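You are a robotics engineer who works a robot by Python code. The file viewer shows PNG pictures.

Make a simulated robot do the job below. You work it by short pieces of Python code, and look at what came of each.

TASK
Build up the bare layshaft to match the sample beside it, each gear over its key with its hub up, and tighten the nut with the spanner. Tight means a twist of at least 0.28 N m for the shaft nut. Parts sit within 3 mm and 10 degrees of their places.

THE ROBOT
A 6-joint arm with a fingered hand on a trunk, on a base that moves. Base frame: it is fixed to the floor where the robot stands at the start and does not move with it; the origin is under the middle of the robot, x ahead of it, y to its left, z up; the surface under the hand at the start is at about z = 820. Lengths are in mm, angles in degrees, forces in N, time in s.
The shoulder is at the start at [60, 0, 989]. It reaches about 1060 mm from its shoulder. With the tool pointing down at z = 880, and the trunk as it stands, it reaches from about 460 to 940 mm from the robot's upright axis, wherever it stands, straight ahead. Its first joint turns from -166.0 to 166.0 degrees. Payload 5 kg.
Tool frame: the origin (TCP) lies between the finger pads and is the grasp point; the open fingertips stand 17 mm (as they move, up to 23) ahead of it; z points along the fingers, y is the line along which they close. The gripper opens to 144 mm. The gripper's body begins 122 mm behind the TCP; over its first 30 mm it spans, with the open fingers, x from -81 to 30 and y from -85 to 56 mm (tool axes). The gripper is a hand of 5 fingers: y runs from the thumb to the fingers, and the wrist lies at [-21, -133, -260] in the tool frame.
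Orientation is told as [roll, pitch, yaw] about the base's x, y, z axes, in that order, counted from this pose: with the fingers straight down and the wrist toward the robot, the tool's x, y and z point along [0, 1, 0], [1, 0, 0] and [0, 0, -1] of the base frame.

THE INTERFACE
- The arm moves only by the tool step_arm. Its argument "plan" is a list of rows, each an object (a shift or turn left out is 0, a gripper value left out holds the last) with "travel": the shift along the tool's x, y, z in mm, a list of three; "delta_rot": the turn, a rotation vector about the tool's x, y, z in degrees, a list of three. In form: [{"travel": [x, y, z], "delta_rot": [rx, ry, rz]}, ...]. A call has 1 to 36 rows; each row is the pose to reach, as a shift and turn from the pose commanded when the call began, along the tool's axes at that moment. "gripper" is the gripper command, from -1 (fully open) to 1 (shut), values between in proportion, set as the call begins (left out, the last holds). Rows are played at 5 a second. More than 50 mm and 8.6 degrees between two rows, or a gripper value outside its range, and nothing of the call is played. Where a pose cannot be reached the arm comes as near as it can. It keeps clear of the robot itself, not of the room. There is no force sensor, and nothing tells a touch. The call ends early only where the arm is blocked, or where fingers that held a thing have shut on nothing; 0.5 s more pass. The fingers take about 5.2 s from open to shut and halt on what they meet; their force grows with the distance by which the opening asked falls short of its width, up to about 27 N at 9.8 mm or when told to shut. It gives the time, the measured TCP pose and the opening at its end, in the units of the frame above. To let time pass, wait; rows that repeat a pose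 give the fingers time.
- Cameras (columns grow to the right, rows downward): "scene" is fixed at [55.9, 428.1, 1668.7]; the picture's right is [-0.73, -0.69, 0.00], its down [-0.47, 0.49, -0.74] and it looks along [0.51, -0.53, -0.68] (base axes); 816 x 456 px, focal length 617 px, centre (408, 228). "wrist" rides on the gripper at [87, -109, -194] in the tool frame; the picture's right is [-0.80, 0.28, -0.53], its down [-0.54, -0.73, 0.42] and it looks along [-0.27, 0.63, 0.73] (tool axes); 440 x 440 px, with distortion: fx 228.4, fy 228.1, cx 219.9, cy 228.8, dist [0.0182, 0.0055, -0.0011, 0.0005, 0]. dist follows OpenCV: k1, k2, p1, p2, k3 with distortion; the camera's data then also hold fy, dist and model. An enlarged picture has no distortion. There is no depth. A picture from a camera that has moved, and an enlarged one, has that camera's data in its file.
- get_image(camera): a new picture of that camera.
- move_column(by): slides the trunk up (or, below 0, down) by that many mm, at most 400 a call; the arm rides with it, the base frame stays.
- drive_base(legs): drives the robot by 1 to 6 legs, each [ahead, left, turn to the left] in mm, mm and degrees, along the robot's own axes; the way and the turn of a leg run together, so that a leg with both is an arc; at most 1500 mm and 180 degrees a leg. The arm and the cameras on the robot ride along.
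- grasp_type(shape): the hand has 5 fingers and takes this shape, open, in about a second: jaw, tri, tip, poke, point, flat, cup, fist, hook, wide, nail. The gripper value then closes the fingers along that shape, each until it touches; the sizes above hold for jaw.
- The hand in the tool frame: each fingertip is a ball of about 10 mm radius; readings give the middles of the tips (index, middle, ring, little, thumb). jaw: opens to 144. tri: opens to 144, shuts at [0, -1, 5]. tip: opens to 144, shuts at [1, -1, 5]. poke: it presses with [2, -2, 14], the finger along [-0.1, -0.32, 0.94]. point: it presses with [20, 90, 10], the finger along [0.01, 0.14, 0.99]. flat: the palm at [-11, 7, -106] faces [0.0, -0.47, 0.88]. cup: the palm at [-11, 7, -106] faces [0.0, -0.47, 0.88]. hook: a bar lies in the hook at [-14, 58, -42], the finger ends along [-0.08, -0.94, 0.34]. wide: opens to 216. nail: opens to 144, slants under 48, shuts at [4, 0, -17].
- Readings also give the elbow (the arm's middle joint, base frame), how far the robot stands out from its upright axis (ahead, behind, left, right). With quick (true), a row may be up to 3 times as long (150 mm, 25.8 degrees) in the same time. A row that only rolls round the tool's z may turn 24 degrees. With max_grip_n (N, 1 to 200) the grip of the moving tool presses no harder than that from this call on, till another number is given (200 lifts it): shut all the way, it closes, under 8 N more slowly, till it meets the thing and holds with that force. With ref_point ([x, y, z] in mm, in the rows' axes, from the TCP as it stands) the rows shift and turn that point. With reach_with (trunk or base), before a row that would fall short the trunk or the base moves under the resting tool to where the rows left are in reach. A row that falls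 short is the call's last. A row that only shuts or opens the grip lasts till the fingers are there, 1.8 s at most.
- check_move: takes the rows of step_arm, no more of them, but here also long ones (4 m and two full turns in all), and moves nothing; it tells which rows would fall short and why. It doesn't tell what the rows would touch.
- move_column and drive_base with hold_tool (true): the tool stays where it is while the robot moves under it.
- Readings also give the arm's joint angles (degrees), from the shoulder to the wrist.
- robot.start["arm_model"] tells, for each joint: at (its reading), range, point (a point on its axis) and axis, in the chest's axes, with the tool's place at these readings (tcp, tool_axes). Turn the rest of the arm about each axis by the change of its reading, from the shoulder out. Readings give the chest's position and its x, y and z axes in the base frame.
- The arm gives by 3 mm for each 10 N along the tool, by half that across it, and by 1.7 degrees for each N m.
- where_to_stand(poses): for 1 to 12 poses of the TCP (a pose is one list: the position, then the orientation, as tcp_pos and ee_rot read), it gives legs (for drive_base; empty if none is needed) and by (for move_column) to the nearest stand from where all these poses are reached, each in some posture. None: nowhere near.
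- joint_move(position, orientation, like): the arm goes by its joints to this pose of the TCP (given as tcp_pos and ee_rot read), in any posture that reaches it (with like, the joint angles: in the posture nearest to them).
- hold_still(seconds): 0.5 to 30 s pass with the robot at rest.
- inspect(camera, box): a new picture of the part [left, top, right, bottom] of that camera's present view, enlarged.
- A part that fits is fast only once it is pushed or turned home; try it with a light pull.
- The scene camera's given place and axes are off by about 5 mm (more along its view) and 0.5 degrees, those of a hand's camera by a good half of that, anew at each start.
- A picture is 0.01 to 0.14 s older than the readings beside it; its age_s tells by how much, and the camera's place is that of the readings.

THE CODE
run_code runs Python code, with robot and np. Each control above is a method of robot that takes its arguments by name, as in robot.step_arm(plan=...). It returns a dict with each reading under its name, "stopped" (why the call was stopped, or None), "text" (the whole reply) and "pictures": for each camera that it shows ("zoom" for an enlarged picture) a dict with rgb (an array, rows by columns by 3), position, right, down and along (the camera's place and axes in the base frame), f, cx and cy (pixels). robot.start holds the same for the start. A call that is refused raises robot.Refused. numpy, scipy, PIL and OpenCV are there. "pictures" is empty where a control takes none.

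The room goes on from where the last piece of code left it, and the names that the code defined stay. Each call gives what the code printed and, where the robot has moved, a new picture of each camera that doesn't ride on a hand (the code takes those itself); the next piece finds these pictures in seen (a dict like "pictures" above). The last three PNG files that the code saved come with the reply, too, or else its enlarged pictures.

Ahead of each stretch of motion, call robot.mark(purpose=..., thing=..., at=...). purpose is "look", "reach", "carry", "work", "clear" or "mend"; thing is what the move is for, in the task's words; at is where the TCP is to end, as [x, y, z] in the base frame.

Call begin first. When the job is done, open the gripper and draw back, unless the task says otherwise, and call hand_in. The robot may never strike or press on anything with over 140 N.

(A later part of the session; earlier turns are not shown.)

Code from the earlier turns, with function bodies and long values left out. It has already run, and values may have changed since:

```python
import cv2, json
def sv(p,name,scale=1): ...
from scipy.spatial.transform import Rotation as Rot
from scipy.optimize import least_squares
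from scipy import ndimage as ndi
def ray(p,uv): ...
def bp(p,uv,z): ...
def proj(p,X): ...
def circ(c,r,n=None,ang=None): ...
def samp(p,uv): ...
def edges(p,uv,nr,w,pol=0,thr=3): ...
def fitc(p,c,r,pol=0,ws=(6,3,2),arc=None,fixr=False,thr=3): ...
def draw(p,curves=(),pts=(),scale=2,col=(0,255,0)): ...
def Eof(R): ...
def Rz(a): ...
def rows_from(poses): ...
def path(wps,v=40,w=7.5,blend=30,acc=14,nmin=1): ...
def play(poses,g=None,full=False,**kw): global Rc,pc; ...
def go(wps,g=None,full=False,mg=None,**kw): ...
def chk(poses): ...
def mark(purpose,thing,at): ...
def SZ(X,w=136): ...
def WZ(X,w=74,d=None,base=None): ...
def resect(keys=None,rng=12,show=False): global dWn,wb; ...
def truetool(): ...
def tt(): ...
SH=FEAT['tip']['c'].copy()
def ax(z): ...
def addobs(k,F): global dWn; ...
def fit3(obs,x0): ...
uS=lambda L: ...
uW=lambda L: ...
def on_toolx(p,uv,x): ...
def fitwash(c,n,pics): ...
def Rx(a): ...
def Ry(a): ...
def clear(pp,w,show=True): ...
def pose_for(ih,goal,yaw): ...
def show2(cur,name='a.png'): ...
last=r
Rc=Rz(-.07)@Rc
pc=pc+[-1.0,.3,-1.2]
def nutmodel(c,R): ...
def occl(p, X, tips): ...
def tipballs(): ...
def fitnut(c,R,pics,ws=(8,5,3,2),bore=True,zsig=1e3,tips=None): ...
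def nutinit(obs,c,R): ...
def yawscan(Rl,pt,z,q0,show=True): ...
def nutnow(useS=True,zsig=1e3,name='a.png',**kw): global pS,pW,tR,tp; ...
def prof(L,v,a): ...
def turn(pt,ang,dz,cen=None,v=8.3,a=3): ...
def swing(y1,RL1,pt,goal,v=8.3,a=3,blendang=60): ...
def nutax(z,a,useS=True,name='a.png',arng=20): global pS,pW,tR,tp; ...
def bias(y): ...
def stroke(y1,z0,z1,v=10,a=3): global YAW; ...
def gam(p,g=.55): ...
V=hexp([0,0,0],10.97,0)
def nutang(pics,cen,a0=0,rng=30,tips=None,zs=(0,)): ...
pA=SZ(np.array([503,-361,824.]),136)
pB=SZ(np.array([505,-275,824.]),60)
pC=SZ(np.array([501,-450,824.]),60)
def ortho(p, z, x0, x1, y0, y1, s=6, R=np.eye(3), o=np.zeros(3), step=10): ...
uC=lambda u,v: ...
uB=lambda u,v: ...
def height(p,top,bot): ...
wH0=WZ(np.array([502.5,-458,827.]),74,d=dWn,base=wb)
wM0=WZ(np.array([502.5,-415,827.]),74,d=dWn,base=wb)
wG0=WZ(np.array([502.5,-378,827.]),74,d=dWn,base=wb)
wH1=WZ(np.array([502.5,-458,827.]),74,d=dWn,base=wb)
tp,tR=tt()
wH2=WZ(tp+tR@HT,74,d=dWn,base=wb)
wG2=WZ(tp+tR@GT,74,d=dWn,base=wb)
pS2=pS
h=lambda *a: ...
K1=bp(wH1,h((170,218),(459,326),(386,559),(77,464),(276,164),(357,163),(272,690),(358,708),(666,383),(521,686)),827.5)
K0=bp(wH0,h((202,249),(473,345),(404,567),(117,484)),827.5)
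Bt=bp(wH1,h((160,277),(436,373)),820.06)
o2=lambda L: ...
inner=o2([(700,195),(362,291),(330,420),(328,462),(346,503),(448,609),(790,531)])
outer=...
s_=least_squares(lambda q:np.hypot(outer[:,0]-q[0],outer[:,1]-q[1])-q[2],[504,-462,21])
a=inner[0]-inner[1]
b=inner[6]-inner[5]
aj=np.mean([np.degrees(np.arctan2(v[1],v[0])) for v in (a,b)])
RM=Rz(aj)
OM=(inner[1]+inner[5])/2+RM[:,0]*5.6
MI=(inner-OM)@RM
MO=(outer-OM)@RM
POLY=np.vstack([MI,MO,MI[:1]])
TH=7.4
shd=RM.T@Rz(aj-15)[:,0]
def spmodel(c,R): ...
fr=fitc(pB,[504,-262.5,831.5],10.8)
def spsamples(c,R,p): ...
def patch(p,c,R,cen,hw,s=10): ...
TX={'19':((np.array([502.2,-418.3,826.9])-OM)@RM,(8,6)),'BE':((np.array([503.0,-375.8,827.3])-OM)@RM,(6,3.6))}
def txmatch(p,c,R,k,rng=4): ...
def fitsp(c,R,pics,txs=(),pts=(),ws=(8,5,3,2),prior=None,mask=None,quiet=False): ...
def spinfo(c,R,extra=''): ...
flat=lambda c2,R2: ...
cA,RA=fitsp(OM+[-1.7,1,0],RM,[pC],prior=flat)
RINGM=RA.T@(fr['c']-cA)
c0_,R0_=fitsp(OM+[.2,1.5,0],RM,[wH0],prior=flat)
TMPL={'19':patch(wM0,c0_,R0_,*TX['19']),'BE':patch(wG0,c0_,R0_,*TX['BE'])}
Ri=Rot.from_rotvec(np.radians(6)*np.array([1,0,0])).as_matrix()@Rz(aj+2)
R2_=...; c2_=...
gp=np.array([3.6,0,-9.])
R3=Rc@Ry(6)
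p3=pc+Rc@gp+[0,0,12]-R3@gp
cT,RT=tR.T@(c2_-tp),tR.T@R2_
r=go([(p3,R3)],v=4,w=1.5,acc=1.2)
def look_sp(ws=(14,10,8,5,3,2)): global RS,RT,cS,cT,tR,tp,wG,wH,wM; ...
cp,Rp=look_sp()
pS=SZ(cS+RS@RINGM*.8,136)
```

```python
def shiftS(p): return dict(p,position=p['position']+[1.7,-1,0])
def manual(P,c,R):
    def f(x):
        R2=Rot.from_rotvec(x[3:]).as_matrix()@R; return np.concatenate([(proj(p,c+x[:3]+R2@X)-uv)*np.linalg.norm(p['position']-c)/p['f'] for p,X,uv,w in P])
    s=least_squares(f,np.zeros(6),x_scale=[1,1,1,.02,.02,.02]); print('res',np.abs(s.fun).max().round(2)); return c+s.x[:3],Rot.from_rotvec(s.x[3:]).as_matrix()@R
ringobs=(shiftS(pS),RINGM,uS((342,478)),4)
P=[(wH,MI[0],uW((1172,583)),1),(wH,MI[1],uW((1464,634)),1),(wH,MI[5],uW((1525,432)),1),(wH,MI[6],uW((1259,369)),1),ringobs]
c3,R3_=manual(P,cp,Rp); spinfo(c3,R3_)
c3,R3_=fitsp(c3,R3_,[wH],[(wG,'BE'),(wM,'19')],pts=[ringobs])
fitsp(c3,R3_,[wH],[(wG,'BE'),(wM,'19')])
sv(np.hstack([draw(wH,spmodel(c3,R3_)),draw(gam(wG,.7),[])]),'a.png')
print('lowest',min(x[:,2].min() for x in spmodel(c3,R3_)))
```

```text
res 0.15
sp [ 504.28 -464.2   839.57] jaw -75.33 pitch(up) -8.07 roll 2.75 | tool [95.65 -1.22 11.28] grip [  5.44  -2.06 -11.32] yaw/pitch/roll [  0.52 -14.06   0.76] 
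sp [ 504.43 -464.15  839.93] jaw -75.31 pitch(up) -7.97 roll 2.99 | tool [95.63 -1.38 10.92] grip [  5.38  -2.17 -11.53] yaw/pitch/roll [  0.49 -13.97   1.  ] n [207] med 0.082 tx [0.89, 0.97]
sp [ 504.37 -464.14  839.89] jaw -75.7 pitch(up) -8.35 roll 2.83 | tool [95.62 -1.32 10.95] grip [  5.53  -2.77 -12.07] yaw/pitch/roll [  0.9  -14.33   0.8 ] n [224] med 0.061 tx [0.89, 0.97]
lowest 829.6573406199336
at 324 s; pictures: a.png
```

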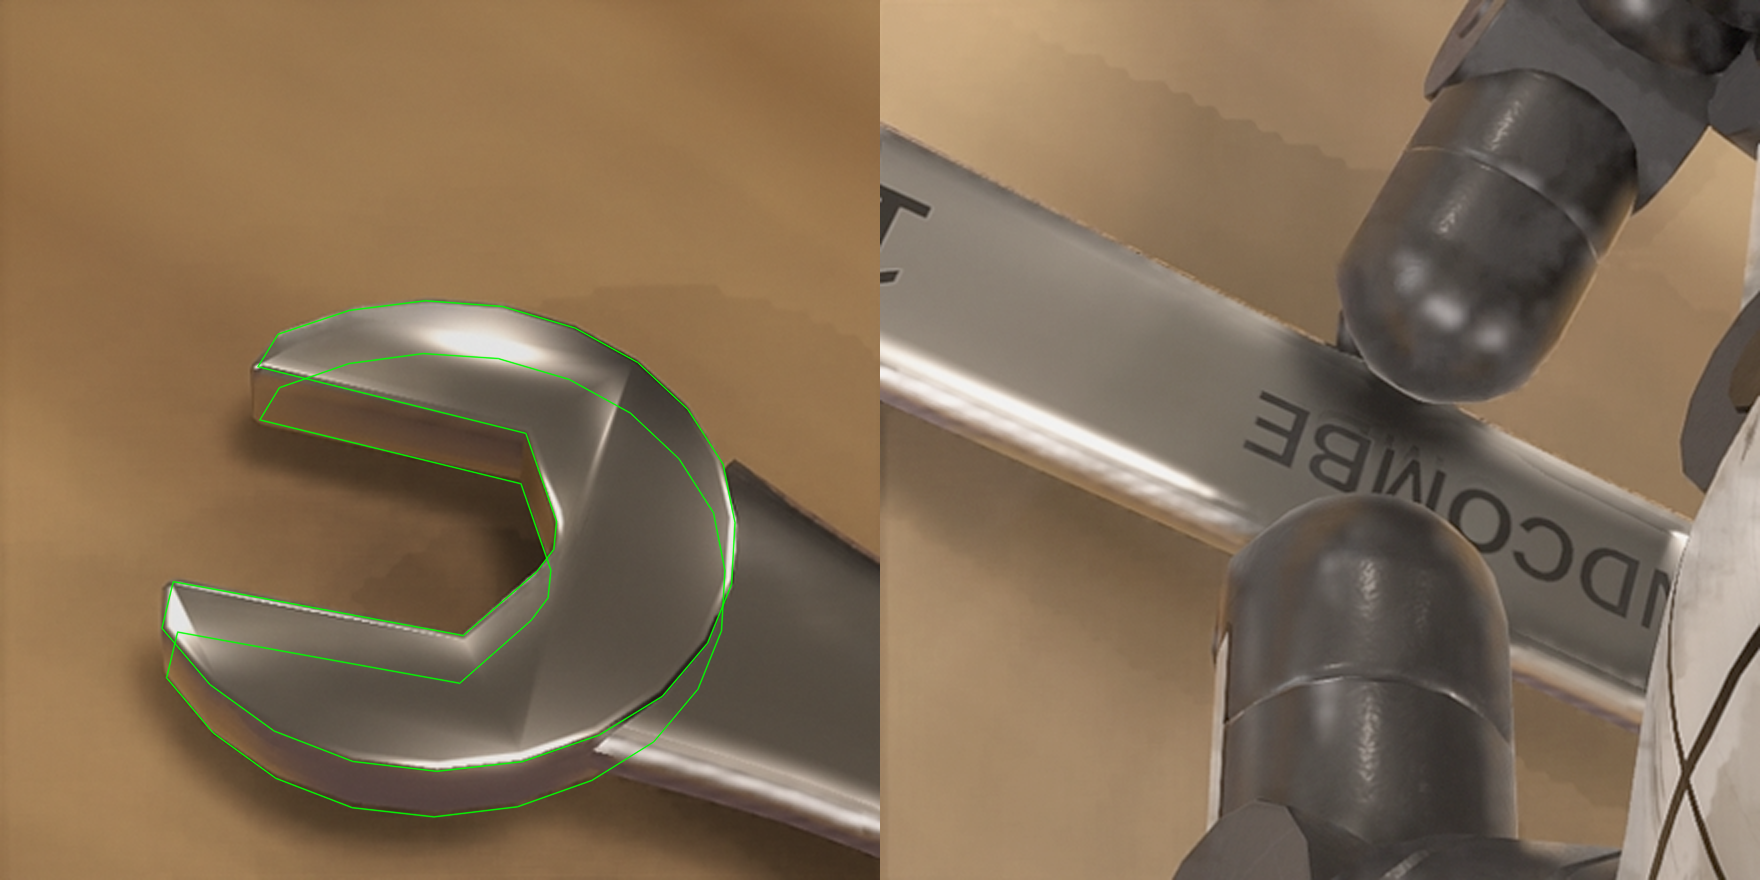

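```python
cT,RT=tR.T@(c3-tp),tR.T@R3_
def sp_pose(c,jaw,pitch=0):
    R=Rz(jaw)@Rot.from_rotvec(-np.radians(pitch)*np.cross([0,0,1],shd)).as_matrix()@RT.T; return np.array(c,float)-R@cT,R
_,R4=sp_pose(c3,-75.3); p4=pc+Rc@gp+[0,0,28]-R4@gp; print(Eof(R4))
r=go([(p4,R4)],v=8,w=2.2,acc=2); print(r['fingertips'])
cp,Rp=look_sp()
pS=SZ(cS+RS@RINGM*.8,136)
sv(np.hstack([draw(pS,spmodel(cp-[1.7,-1,0],Rp))[16:896,316:1316],draw(wH,spmodel(cp,Rp))]),'a.png')
```

```text
[  13.96   -1.15 -179.81]
t 325.8 tcp [501.9, -367.7, 867.2] [13.9, -1.4, -179.9] dev [1.2 1.7 0.2] [ 0.1  0.3 -0.1] w 10.7 
[[3.9, 16.7, -15.5], [-12.0, -3.1, -82.7], [-35.0, -5.9, -92.1], [-51.5, -8.3, -100.1], [3.7, -16.1, -17.1]]
w95 ['b3'] maxerr 0.01 dv [ 0.18 -0.5   0.13  0.07  0.01 -0.04]
true [ 502.43 -369.    868.08] [  14.05   -1.47 -179.91] true-cmd [1.68 0.38 1.09] [-0.08  0.32 -0.1 ]
sp [ 503.43 -464.3   881.69] jaw -76.26 pitch(up) 0.46 roll -0.92 | tool [95.76 -0.51  9.91] grip [  5.4   -2.71 -11.98] yaw/pitch/roll [  1.36 -13.61   0.2 ] n [236] med 0.041 tx [0.88, 0.98]
at 326 s; pictures: scene, a.png
```

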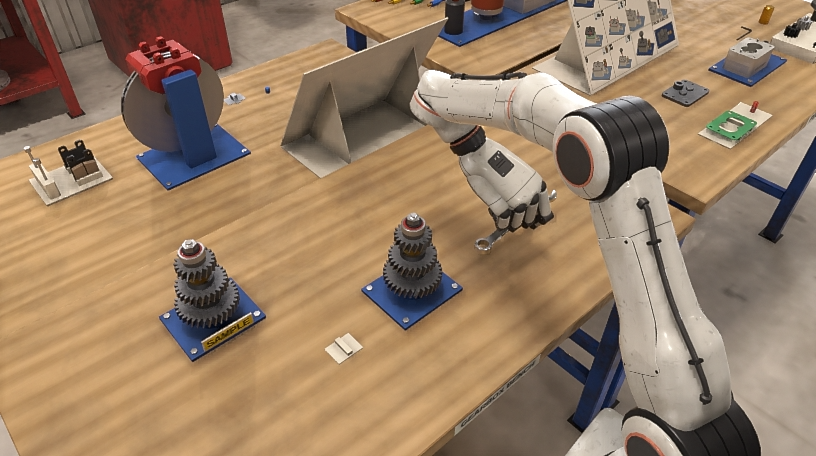

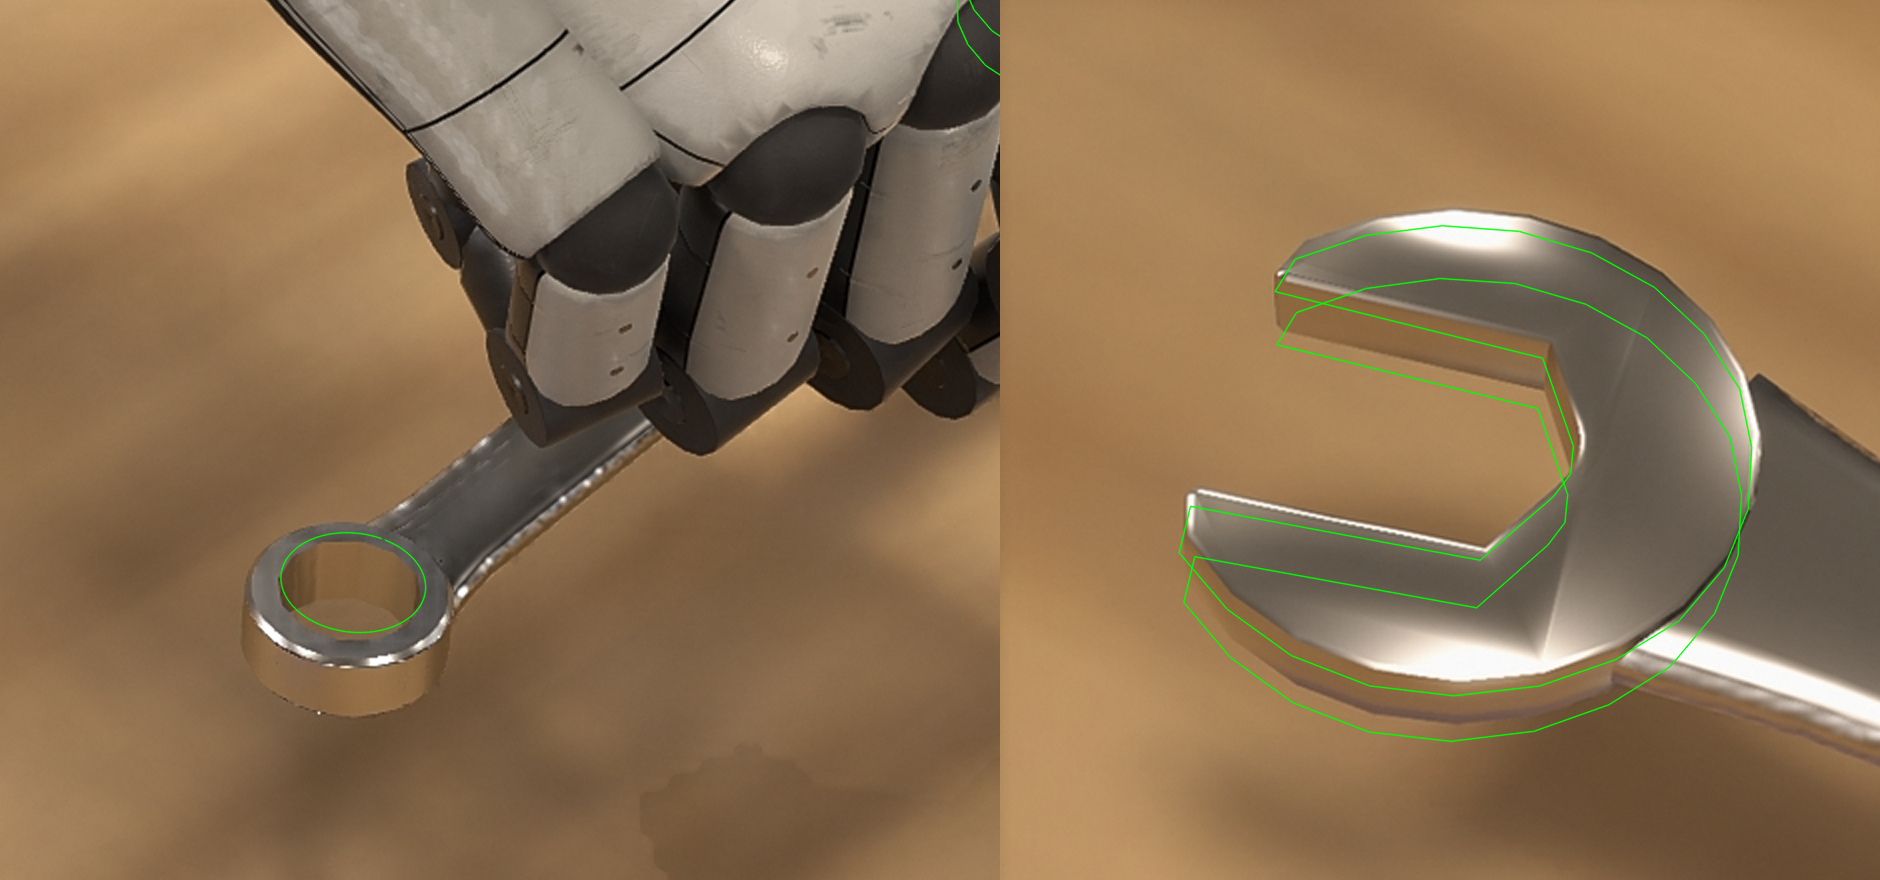

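```python
ringobs=(shiftS(pS),RINGM,uS((348,591)),4)
cS,RS=fitsp(cS,RS,[wH],[(wG,'BE'),(wM,'19')],pts=[ringobs],ws=(3,2))
cT,RT=tR.T@(cS-tp),tR.T@RS
JA=71.4; dj=Rz(JA)[:,0]; B0=np.array([1.5,.3,1.])
def spclear(pp):
    out=[]
    for p,R in pp:
        X=np.vstack(spmodel(p+R@cT,R@RT)); d=np.linalg.norm(X[:,:2]-SH[:2],axis=1)
        out.append(min(np.hypot(np.clip(d-r_,0,None),np.clip(X[:,2]-zt_,0,None)).min() for r_,zt_ in [(6,1004),(11,999),(20,986),(32,964),(42,918),(53,876)]))
    print('spanner clear',np.round(out))
pa,Ra=sp_pose(ax(1001)-70*dj-B0,JA); pb,Rb=sp_pose(ax(998.6)-33*dj-B0,JA)
pp=path([(pa,Ra),(pb,Rb)],v=26,w=6,acc=3.5,blend=25); chk(pp); spclear(pp); print(pb,Eof(Rb))
print(robot.check_move(plan=rows_from(pp[:36]))['text'][:200])
```

```text
sp [ 503.57 -464.24  881.91] jaw -75.79 pitch(up) 1.07 roll -0.62 | tool [95.76 -0.64  9.68] grip [  5.15  -2.11 -11.24] yaw/pitch/roll [  0.9  -13.     0.61] n [232] med 0.050 tx [0.88, 0.97]
rows 33 ik err 0.0 max dq 16.2 end [ 31. -19.   0. 129.   8.  38. -16.]
spanner clear [ 80.  80.  81.  82.  85.  89.  94. 102. 111. 121. 130. 140. 151. 160. 167. 157. 146. 133. 121. 110.  99.  87.  74.  62.  50.  42.  38.  37.  28.  16.   8.
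   5.   4.]
[ 492.7  -241.8   985.53] [ 12.99  -0.83 -32.7 ]
every row is in reach
fingertips at the last pose, as now bent (base frame): [[509.0, -250.0, 1002.0], [475.0, -264.0, 1065.0], [459.0, -283.0, 1069.0], [447.0, -298.0, 1072.0], [479.0, -233.0, 1004.0
at 326 s; pictures: scene
```

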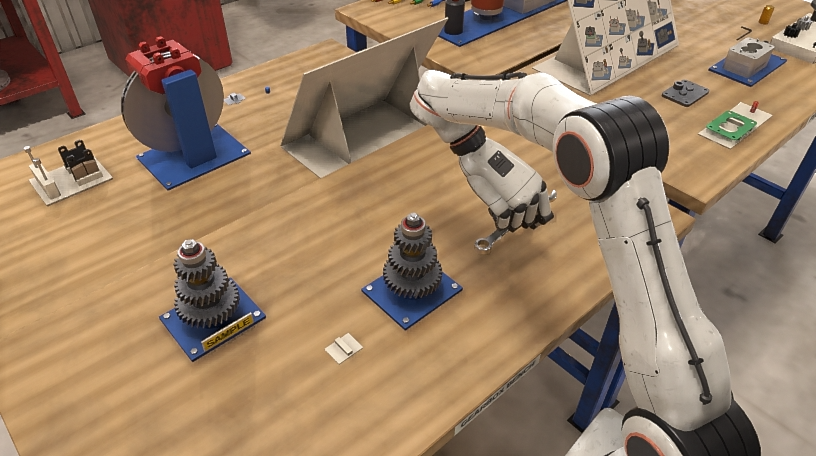

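```python
pb,Rb=sp_pose(ax(998.6)-36*dj-B0,JA)
mark('carry','spanner',pb+36*dj)
r=play(path([(pa,Ra),(pb,Rb)],v=26,w=6,acc=3.5,blend=25)); print(r['fingertips'])
cp,Rp=look_sp()
pS=SZ((cS+ax(999))/2,100); pW=WZ((cS+ax(999))/2,100,d=dWn,base=wb); wN=WZ(ax(999),74,d=dWn,base=wb)
cN,RN=fitnut(ax(998.8),Rz(-48.6),[pS,wN],ws=(4,3,2,2),tips=[])
show2(spmodel(cS,RS)+nutmodel(cN,RN))
```

```text
t 333.4 tcp [493.3, -244.1, 987.8] [12.9, -0.7, -32.6] dev [1.6 0.5 2.3] [-0.   0.2  0.1] w 10.3 
[[3.9, 16.7, -15.5], [-12.0, -3.1, -82.7], [-35.0, -5.9, -92.1], [-51.5, -8.3, -100.1], [3.7, -16.1, -17.1]]
w96 ['b2', 'b3', 'b0'] maxerr 0.09 dv [ 0.93  0.75 -0.61 -0.03  0.09 -0.06]
true [ 492.51 -243.04  986.38] [ 12.92  -0.7  -32.68] true-cmd [0.76 1.6  0.85] [0.01 0.15 0.01]
sp [ 542.89 -161.96  998.84] jaw 71.43 pitch(up) 0.08 roll -0.7 | tool [95.82 -1.23  9.18] grip [  5.16  -2.67 -11.5 ] yaw/pitch/roll [  0.88 -12.85  -0.2 ] n [219] med 0.033 tx [0.9, 0.97]
nut [ 555.26 -129.1   999.19] tilt [-1.69  0.81] ang -48.6 n [163, 136] med 0.062 | tool [129.38  -8.55  16.43] [12.69 -1.17]
at 333 s; pictures: scene, a.png
```

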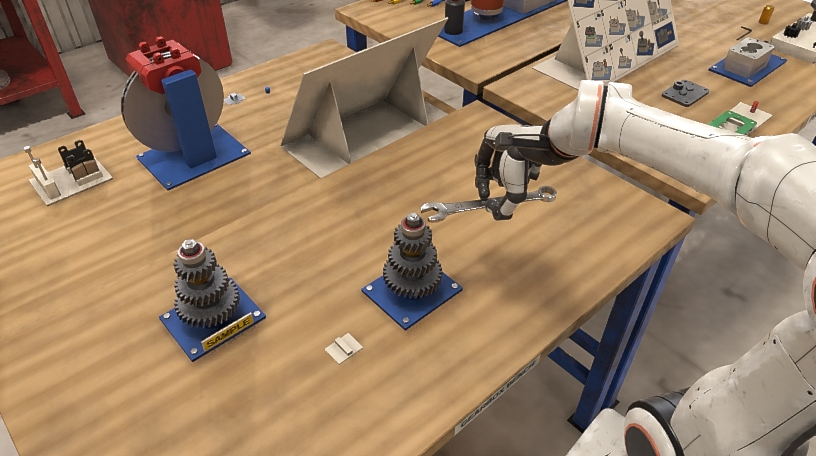

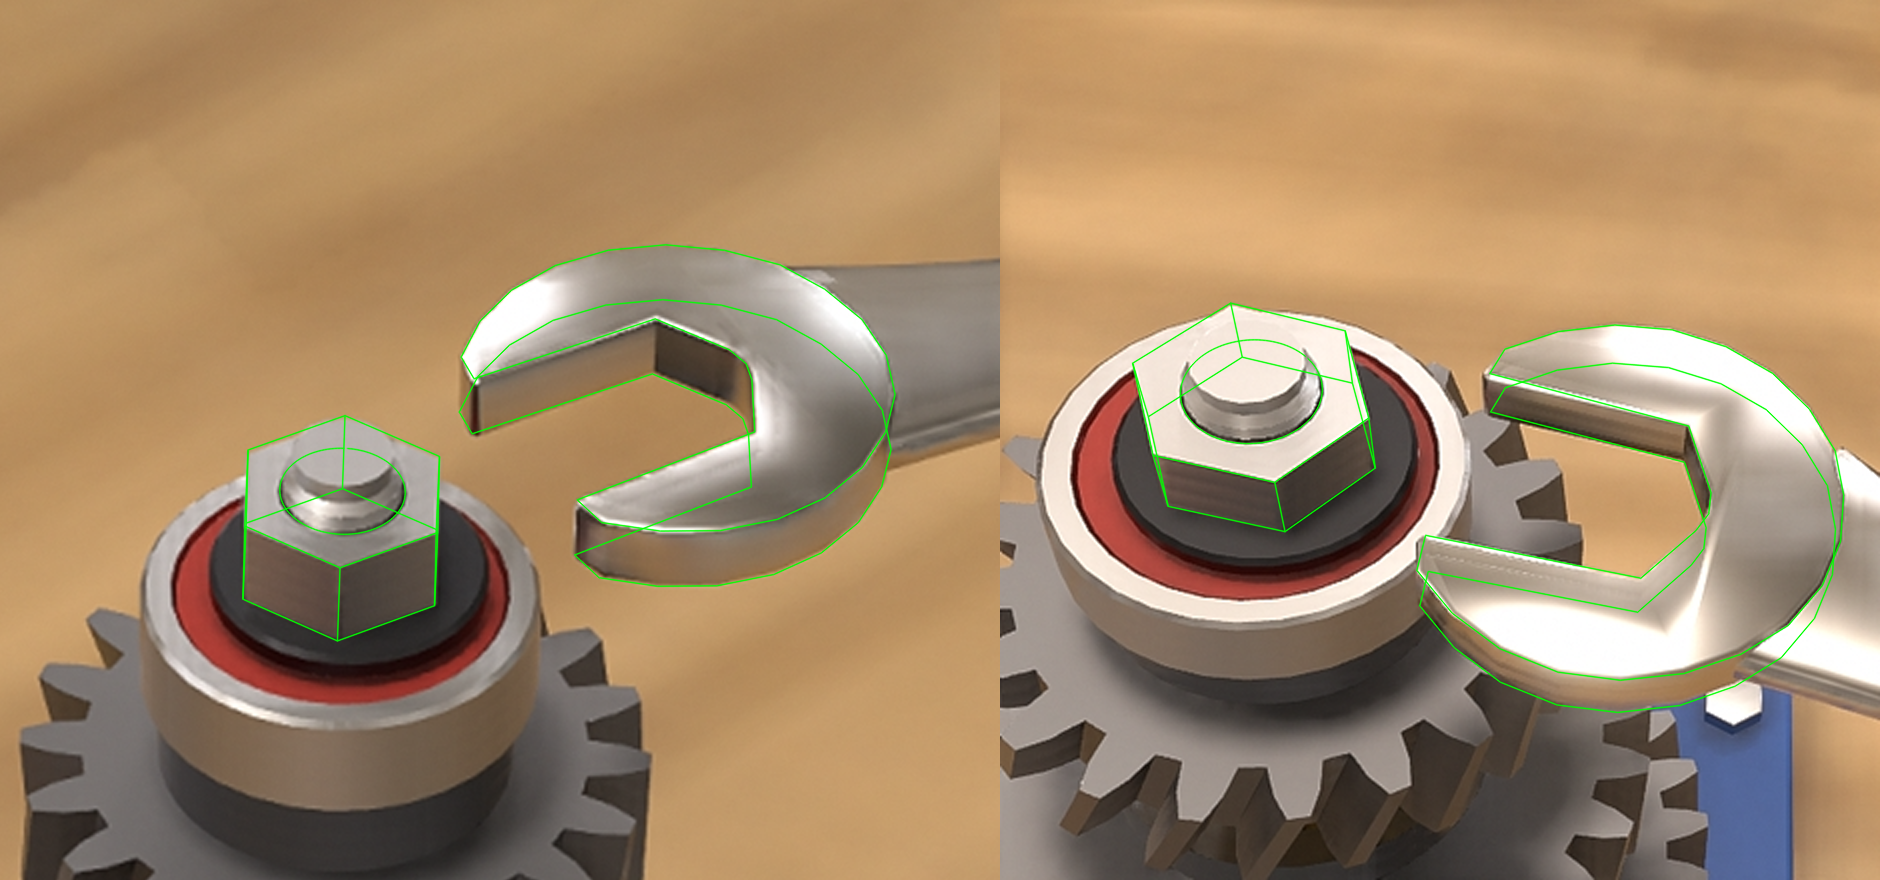

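```python
NANG=-48.6
def nutfit2(c,a,pics,cS,RS,ws=(4,3,2,2),free=True):
    # top hexagon and bore only, level
    t=np.linspace(.12,.88,14)[:,None]; c=np.array(c,float)
    for w in ws:
        obs=[]; R=Rz(a)
        for p in pics:
            X=np.vstack([V[i]*(1-t)+V[i+1]*t for i in range(6)]); T=np.repeat(V[1:]-V[:6],14,0)
            k=~occl(p,c+X@R.T,[(ax(1002),5.8)]); X,T=X[k],T[k]
            uv=proj(p,c+X@R.T); t_=proj(p,c+(X+T*1e-3)@R.T)-uv; t_/=np.linalg.norm(t_,axis=1)[:,None]; nr=np.c_[t_[:,1],-t_[:,0]]
            mm=np.linalg.norm(p['position']-c)/p['f']; e,ok=edges(p,uv,nr,max(w*.16/mm,1.5),0,thr=5); obs.append((p,X[ok],e[ok],nr[ok],mm))
        f=lambda x: np.concatenate([((proj(p,c+x[:3]+X@Rz(a+x[3]).T)-e)*nr).sum(1)*mm for p,X,e,nr,mm in obs]+[x[:3]*(.2 if free else 5)])
        s=least_squares(f,np.zeros(4),loss='soft_l1',f_scale=.08); c=c+s.x[:3]; a+=s.x[3]
    return c,a
def look_all(useS=True,name='a.png',search=0):
    global pS,pW,wN,cN,NANG,cS,RS,cT,RT,rel
    look_sp()
    pS=SZ((cS+ax(999))/2,100); pW=WZ((cS+ax(999))/2,74,d=dWn,base=wb); wN=WZ(ax(999),74,d=dWn,base=wb)
    if useS:
        pT=SZ(cS+RS@TX['19'][0],136); cS,RS=fitsp(cS,RS,[wH,pS],[(wG,'BE'),(wM,'19'),(pT,'19')],ws=(4,3,2))
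    cT,RT=tR.T@(cS-tp),tR.T@RS
    pics=[pS,wN] if useS else [wN]
    if search:
        t=np.linspace(.1,.9,10)[:,None]; X0=np.vstack([V[i]*(1-t)+V[i+1]*t for i in range(6)]); N0=np.repeat((V[:6]+V[1:])/19,10,0); ja=np.degrees(np.arctan2(RS[1,0],RS[0,0]))-120; out=[]
        for aa in np.arange(ja-search,ja+search,.5):
            X=cN+X0@Rz(aa).T; N=N0@Rz(aa).T
            out.append((np.mean([np.clip(np.linalg.norm(samp(p,proj(p,X+.3*N))-samp(p,proj(p,X-.3*N)),axis=1),0,40).mean() for p in pics]),aa))
        NANG=max(out)[1]
    cN,NANG=nutfit2(cN,NANG,pics,cS,RS,free=not search,ws=(3,2,2) if search else (4,3,2,2)); rel=RS.T@(cN-cS)
    print('nut',cN.round(2),'ang',round(NANG,2),'in jaw',rel.round(2),'nut-jaw ang',round(((NANG-np.degrees(np.arctan2(RS[1,0],RS[0,0])))+30)%60-30,2))
    show2([spmodel(cS,RS)[0],nutmodel(cN,Rz(NANG))[0]],name)
look_all()
d=cN+[0,0,-.9]-22.6*dj-cS; print(d)
lat=np.cross([0,0,1],dj); d=d-.25*lat*(d@lat)
r=go([(pc+d,None)],v=4,acc=1.2)
look_all()
```

```text
w97 ['b2', 'b3', 'b0'] maxerr 0.09 dv [ 0.93  0.75 -0.61 -0.03  0.09 -0.06]
true [ 492.51 -243.04  986.38] [ 12.92  -0.7  -32.68] true-cmd [0.76 1.6  0.85] [0.01 0.15 0.01]
sp [ 542.89 -161.96  998.83] jaw 71.43 pitch(up) 0.08 roll -0.7 | tool [95.82 -1.23  9.18] grip [  5.16  -2.67 -11.5 ] yaw/pitch/roll [  0.88 -12.85  -0.2 ] n [219] med 0.032 tx [0.9, 0.98]
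sp [ 542.91 -161.98  998.73] jaw 71.36 pitch(up) -0.06 roll -0.81 | tool [95.8  -1.21  9.28] grip [  5.19  -2.76 -11.63] yaw/pitch/roll [  0.96 -12.99  -0.33] n [208, 251] med 0.053 tx [0.89, 0.98, 0.94]
nut [ 555.34 -129.12  998.89] ang -48.53 in jaw [35.11 -1.28  0.31] nut-jaw ang 0.12
[ 5.23 11.44 -0.74]
t 335.0 tcp [498.9, -232.4, 986.3] [12.9, -0.7, -32.6] dev [2.2 0.7 1.5] [-0.   0.2  0.1] w 10.3 
w98 ['b1', 'b2', 'b3', 'b0'] maxerr 0.14 dv [ 1.03  0.31 -0.7   0.02  0.1   0.02]
true [ 497.66 -232.63  985.03] [ 12.97  -0.67 -32.72] true-cmd [1.   0.47 0.24] [ 0.08  0.15 -0.02]
sp [ 548.13 -151.56  997.54] jaw 71.31 pitch(up) -0.04 roll -0.66 | tool [95.86 -1.22  9.22] grip [  5.26  -2.79 -11.72] yaw/pitch/roll [  0.97 -13.02  -0.21] n [223] med 0.034 tx [0.9, 0.97]
sp [ 548.29 -151.64  997.13] jaw 71.23 pitch(up) -0.19 roll -0.83 | tool [95.78 -1.04  9.63] grip [  5.25  -2.74 -11.56] yaw/pitch/roll [  1.04 -13.17  -0.39] n [216, 243] med 0.058 tx [0.88, 0.97, 0.94]
nut [ 555.56 -129.31  998.68] ang -48.42 in jaw [23.47  0.28  1.72] nut-jaw ang 0.35
at 335 s; pictures: scene, a.png
```

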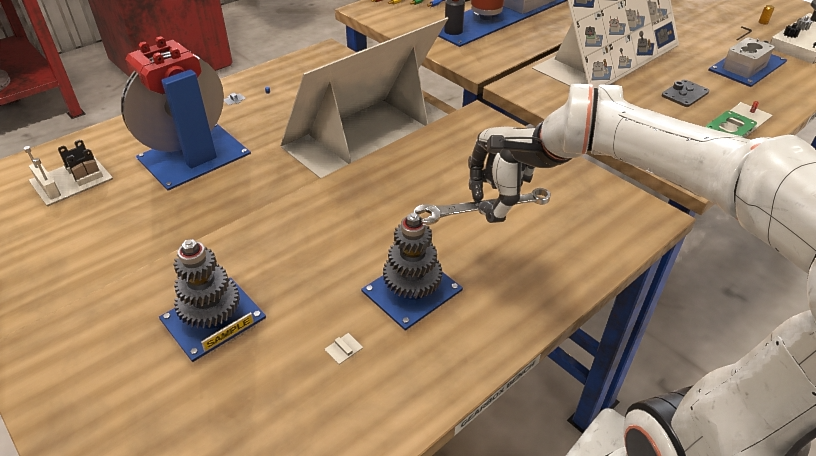

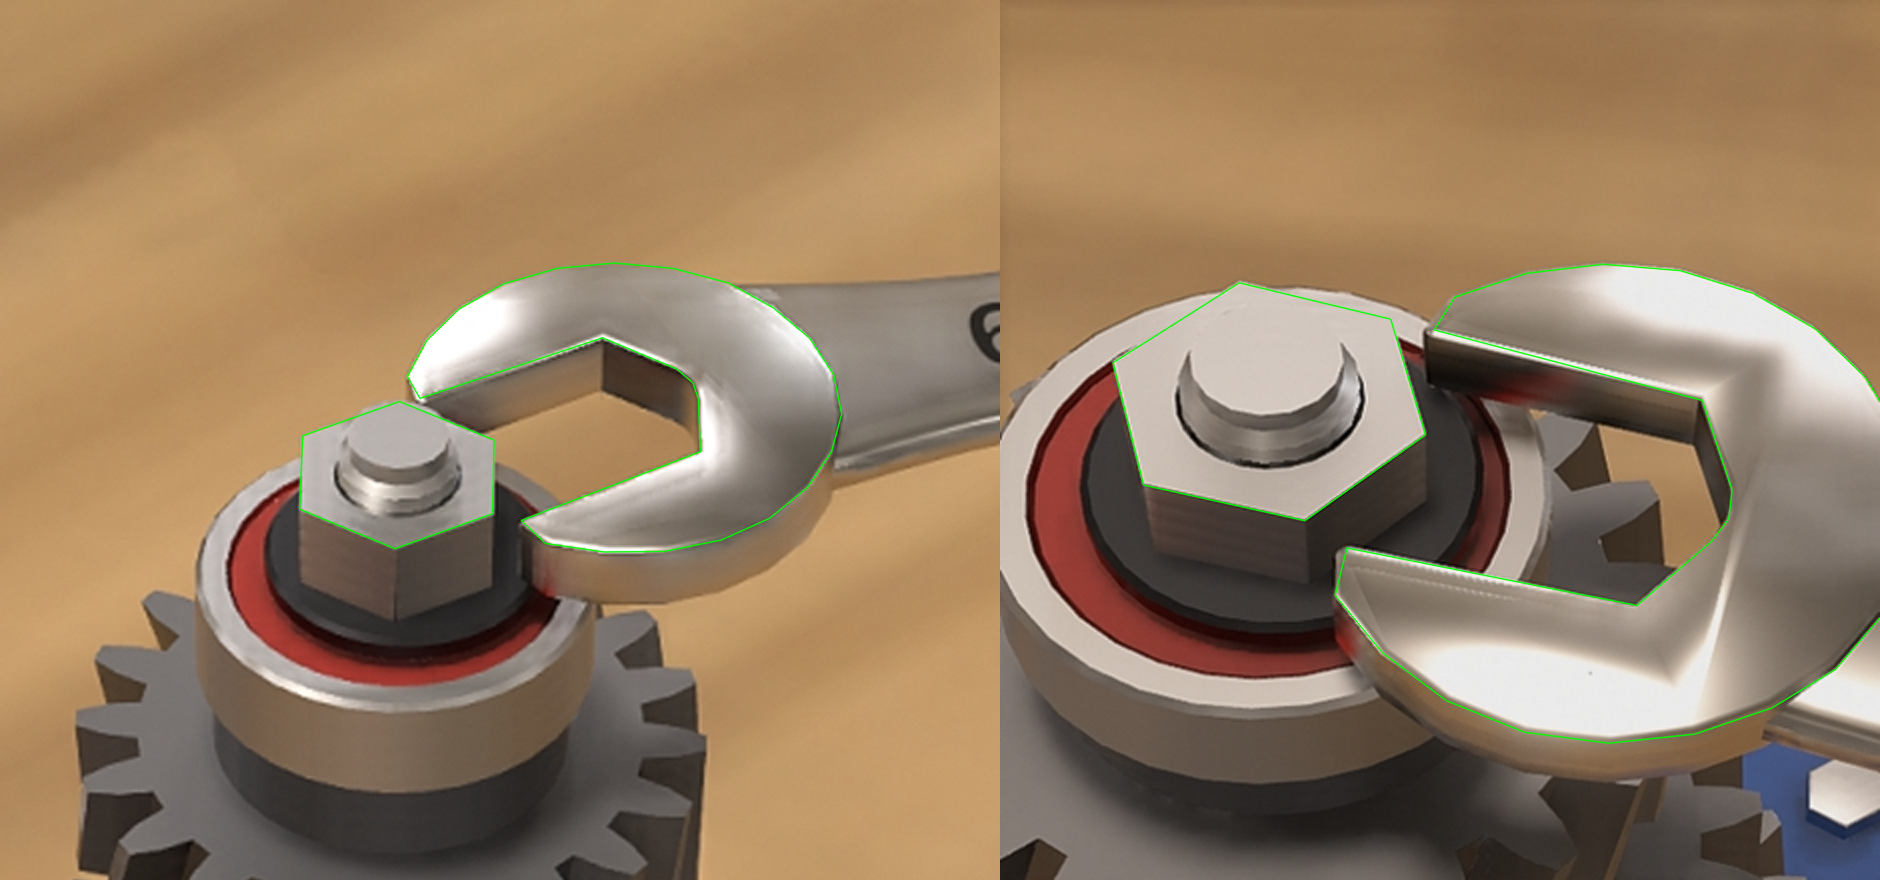

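```python
p1=pc+5*dj+.1*lat+[0,0,.6]; p2=pc+23.0*dj+.15*lat+[0,0,.6]
mark('carry','spanner',p2)
r=go([(p1,None),(p2,None)],v=3,acc=1,blend=2)
look_all()
```

```text
t 337.3 tcp [505.8, -211.8, 986.3] [12.9, -0.7, -32.6] dev [ 1.9 -0.5  0.9] [-0.   0.2  0.1] w 10.3 
w99 ['b1', 'b2', 'b3', 'b0'] maxerr 0.16 dv [-0.56  0.77 -0.23 -0.08 -0.02 -0.02]
true [ 504.79 -212.16  985.39] [ 12.93  -0.62 -32.77] true-cmd [ 0.94 -0.91  0.01] [ 0.07  0.21 -0.07]
sp [ 555.21 -131.14  997.89] jaw 71.32 pitch(up) -0.11 roll -0.65 | tool [95.8  -1.32  9.16] grip [  5.21  -2.8  -11.85] yaw/pitch/roll [  0.91 -13.05  -0.24] n [196] med 0.035 tx [0.9, 0.97]
sp [ 555.61 -131.31  997.11] jaw 71.25 pitch(up) -0.15 roll -0.86 | tool [95.69 -0.9   9.95] grip [  5.12  -2.49 -11.11] yaw/pitch/roll [  0.98 -13.09  -0.46] n [189, 216] med 0.060 tx [0.9, 0.97, 0.94]
nut [ 555.84 -129.59  998.37] ang -48.76 in jaw [1.69 0.32 1.28] nut-jaw ang -0.01
at 337 s; pictures: scene, a.png
```

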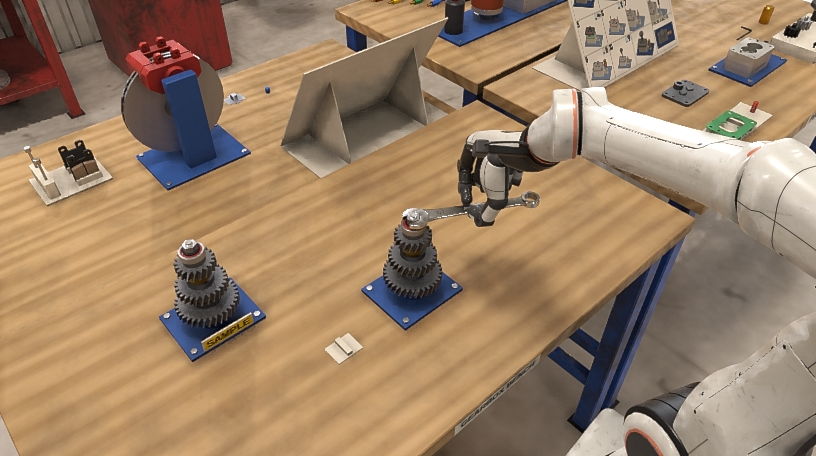

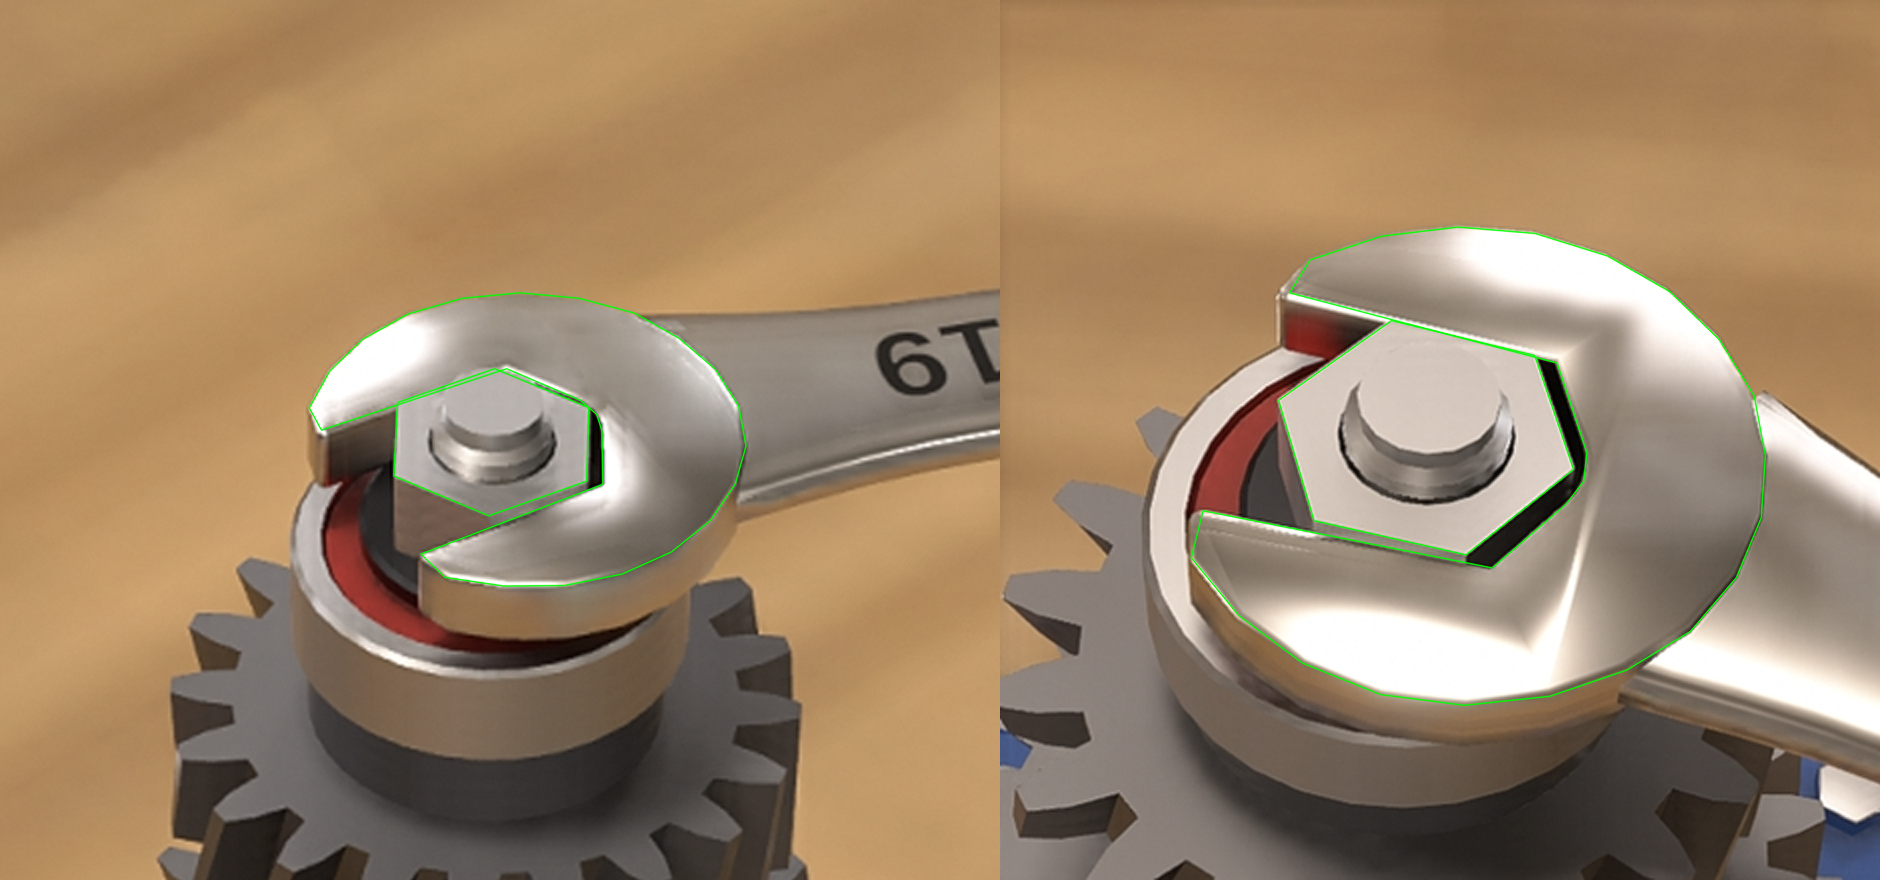

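```python
ptN=tR.T@(ax(997.5)-tp); cenN=pc+Rc@ptN+.5*dj
HIST=[]
def log_():
    g=cS-93*RS@shd; tang=-np.cross([0,0,1],RS@shd)*-1   # direction in which the grip travels when turning clockwise
    tang=np.cross([0,0,-1],g-SH); tang/=np.linalg.norm(tang)
    dv=(tp+tR@gp)-(pc+Rc@gp); dr=Rot.from_matrix(tR@Rc.T).as_rotvec(degrees=True)
    HIST.append(np.r_[Eof(Rc)[2],np.degrees(np.arctan2(RS[1,0],RS[0,0])),NANG,dv@tang,dr@(RS@shd),dr[2],tR.T@(g-tp),last['fingertips'][0][1],last['fingertips'][4][1],last['grip_width']])
    print('yaw   jaw   nut   armdefl  tilt  dyaw  grip(xyz)  index thumb w'); print(np.array(HIST).round(2))
log_()
pp=turn(ptN,-20,0,cenN,v=1.6,a=.5); chk(pp)
mark('work','shaft nut with the spanner',pp[-1][0])
r=play(pp); print(r['fingertips'])
cN=ax(998.7)
look_all(search=15); log_()
```

```text
yaw   jaw   nut   armdefl  tilt  dyaw  grip(xyz)  index thumb w
[[-32.7   71.25 -48.76  -1.32   0.22  -0.07   5.12  -2.49 -11.11  16.7  -16.1   10.3 ]]
rows 16 ik err 0.0 max dq 4.6 end [ 12. -27.   0. 135. -37.  44.  49.]
t 340.8 tcp [479.7, -188.6, 986.9] [13.0, -0.9, -52.7] dev [ 0.9 -0.2  1.5] [-0.  -0.1 -0. ] w 9.8 
[[3.9, 16.7, -15.5], [-12.0, -3.1, -82.7], [-35.0, -5.9, -92.1], [-51.5, -8.3, -100.1], [3.7, -16.1, -17.1]]
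w100 ['b1', 'b2', 'b3'] maxerr 0.05 dv [ 0.37  0.33  0.27  0.01  0.01 -0.06]
true [ 479.5  -189.48  985.54] [ 12.95  -0.91 -52.7 ] true-cmd [ 0.75 -1.03  0.16] [-0.09 -0.02  0.  ]
sp [ 554.46 -130.7   998.09] jaw 51.57 pitch(up) 0.05 roll -0.0 | tool [95.64 -1.13  9.1 ] grip [  5.    -2.32 -11.68] yaw/pitch/roll [  0.73 -12.91   0.72] n [190] med 0.028 tx [0.89, 0.98]
sp [ 554.8  -130.96  997.3 ] jaw 51.46 pitch(up) -0.08 roll -0.44 | tool [95.57 -0.73  9.9 ] grip [  4.99  -2.09 -11.1 ] yaw/pitch/roll [  0.84 -13.05   0.27] n [184, 214] med 0.062 tx [0.89, 0.98, 0.94]
nut [ 555.55 -129.44  998.6 ] ang -65.67 in jaw [1.65 0.35 1.31] nut-jaw ang 2.86
yaw   jaw   nut   armdefl  tilt  dyaw  grip(xyz)  index thumb w
[[-32.7   71.25 -48.76  -1.32   0.22  -0.07   5.12  -2.49 -11.11  16.7  -16.1   10.3 ]
 [-52.7   51.46 -65.67  -1.26  -0.08   0.     4.99  -2.09 -11.1   16.7  -16.1    9.8 ]]
at 341 s; pictures: scene, a.png
```

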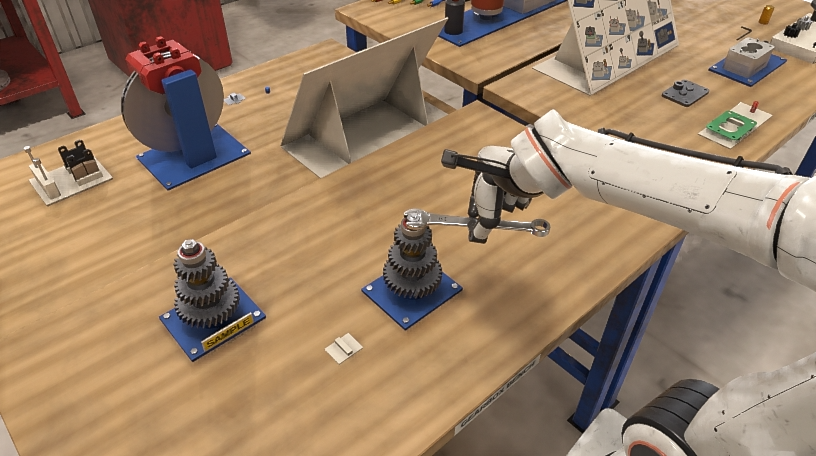

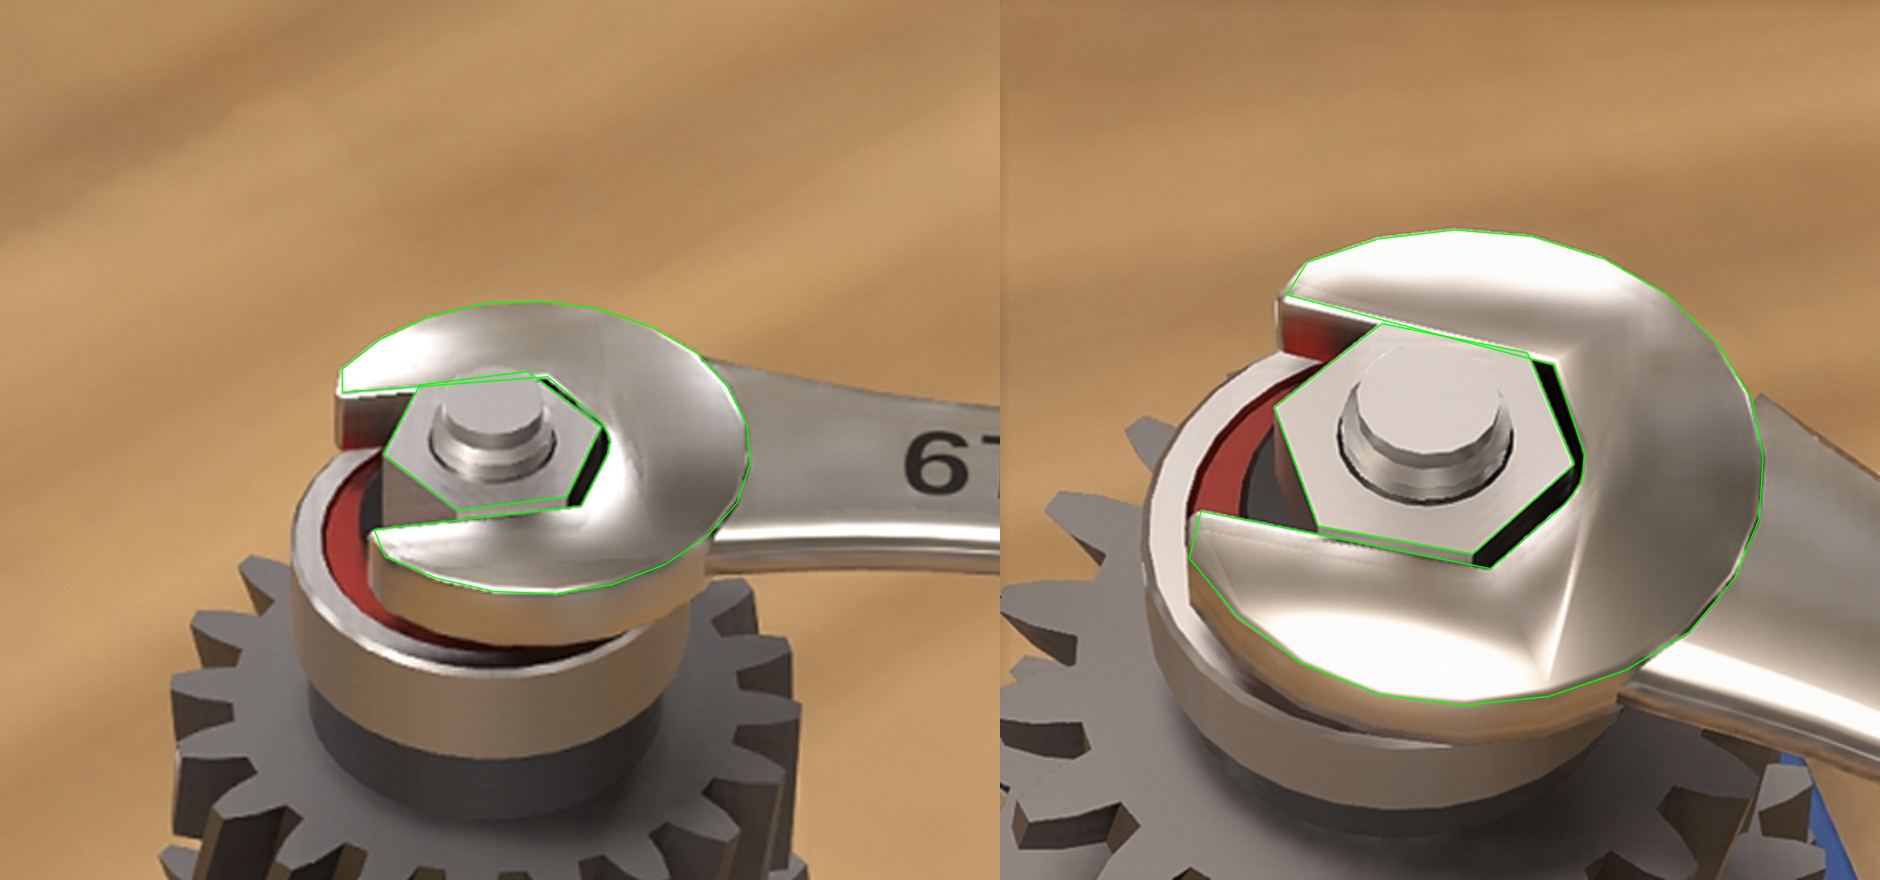

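```python
cenN=pc+Rc@ptN+.5*RS[:,0]
pp=turn(ptN,-20,0,cenN,v=1.6,a=.5); chk(pp); print(robot.check_move(plan=rows_from(pp))['text'][:40])
mark('work','shaft nut with the spanner',pp[-1][0])
r=play(pp); print(r['fingertips'])
look_all(search=15); log_()
```

```text
rows 16 ik err 0.0 max dq 3.1 end [ -4. -25.   0. 134. -60.  66.  81.]
every row is in reach
fingertips at the 
t 344.2 tcp [464.2, -160.3, 987.6] [13.2, -1.0, -72.9] dev [ 1.2 -1.9  2.2] [-0.1 -0.3 -0.2] w 9.7 
[[3.9, 16.7, -15.5], [-12.0, -3.1, -82.7], [-35.0, -5.9, -92.1], [-51.5, -8.3, -100.1], [3.1, -16.2, -17.4]]
w101 ['b1', 'b2', 'b3'] maxerr 0.05 dv [ 0.34 -0.01 -0.24  0.02 -0.03 -0.14]
true [ 463.54 -159.69  986.49] [ 13.15  -0.98 -72.7 ] true-cmd [ 0.58 -1.25  1.1 ] [-0.09 -0.2   0.  ]
sp [ 554.21 -130.47  997.93] jaw 31.53 pitch(up) -0.62 roll -0.23 | tool [95.37 -0.73 10.52] grip [  5.06  -1.97 -11.64] yaw/pitch/roll [  0.76 -13.79   0.56] n [204] med 0.036 tx [0.87, 0.97]
sp [ 554.49 -130.91  996.96] jaw 31.47 pitch(up) -0.64 roll -0.68 | tool [95.28 -0.24 11.51] grip [  4.97  -1.57 -10.68] yaw/pitch/roll [  0.82 -13.8    0.11] n [199, 203] med 0.077 tx [0.85, 0.97, 0.94]
nut [ 555.57 -129.57  998.53] ang -85.49 in jaw [1.6  0.57 1.6 ] nut-jaw ang 3.03
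yaw   jaw   nut   armdefl  tilt  dyaw  grip(xyz)  index thumb w
[[-32.7   71.25 -48.76  -1.32   0.22  -0.07   5.12  -2.49 -11.11  16.7  -16.1   10.3 ]
 [-52.7   51.46 -65.67  -1.26  -0.08   0.     4.99  -2.09 -11.1   16.7  -16.1    9.8 ]
 [-72.7   31.47 -85.49  -1.35  -0.15   0.     4.97  -1.57 -10.68  16.7  -16.2    9.7 ]]
at 344 s; pictures: scene, a.png
```

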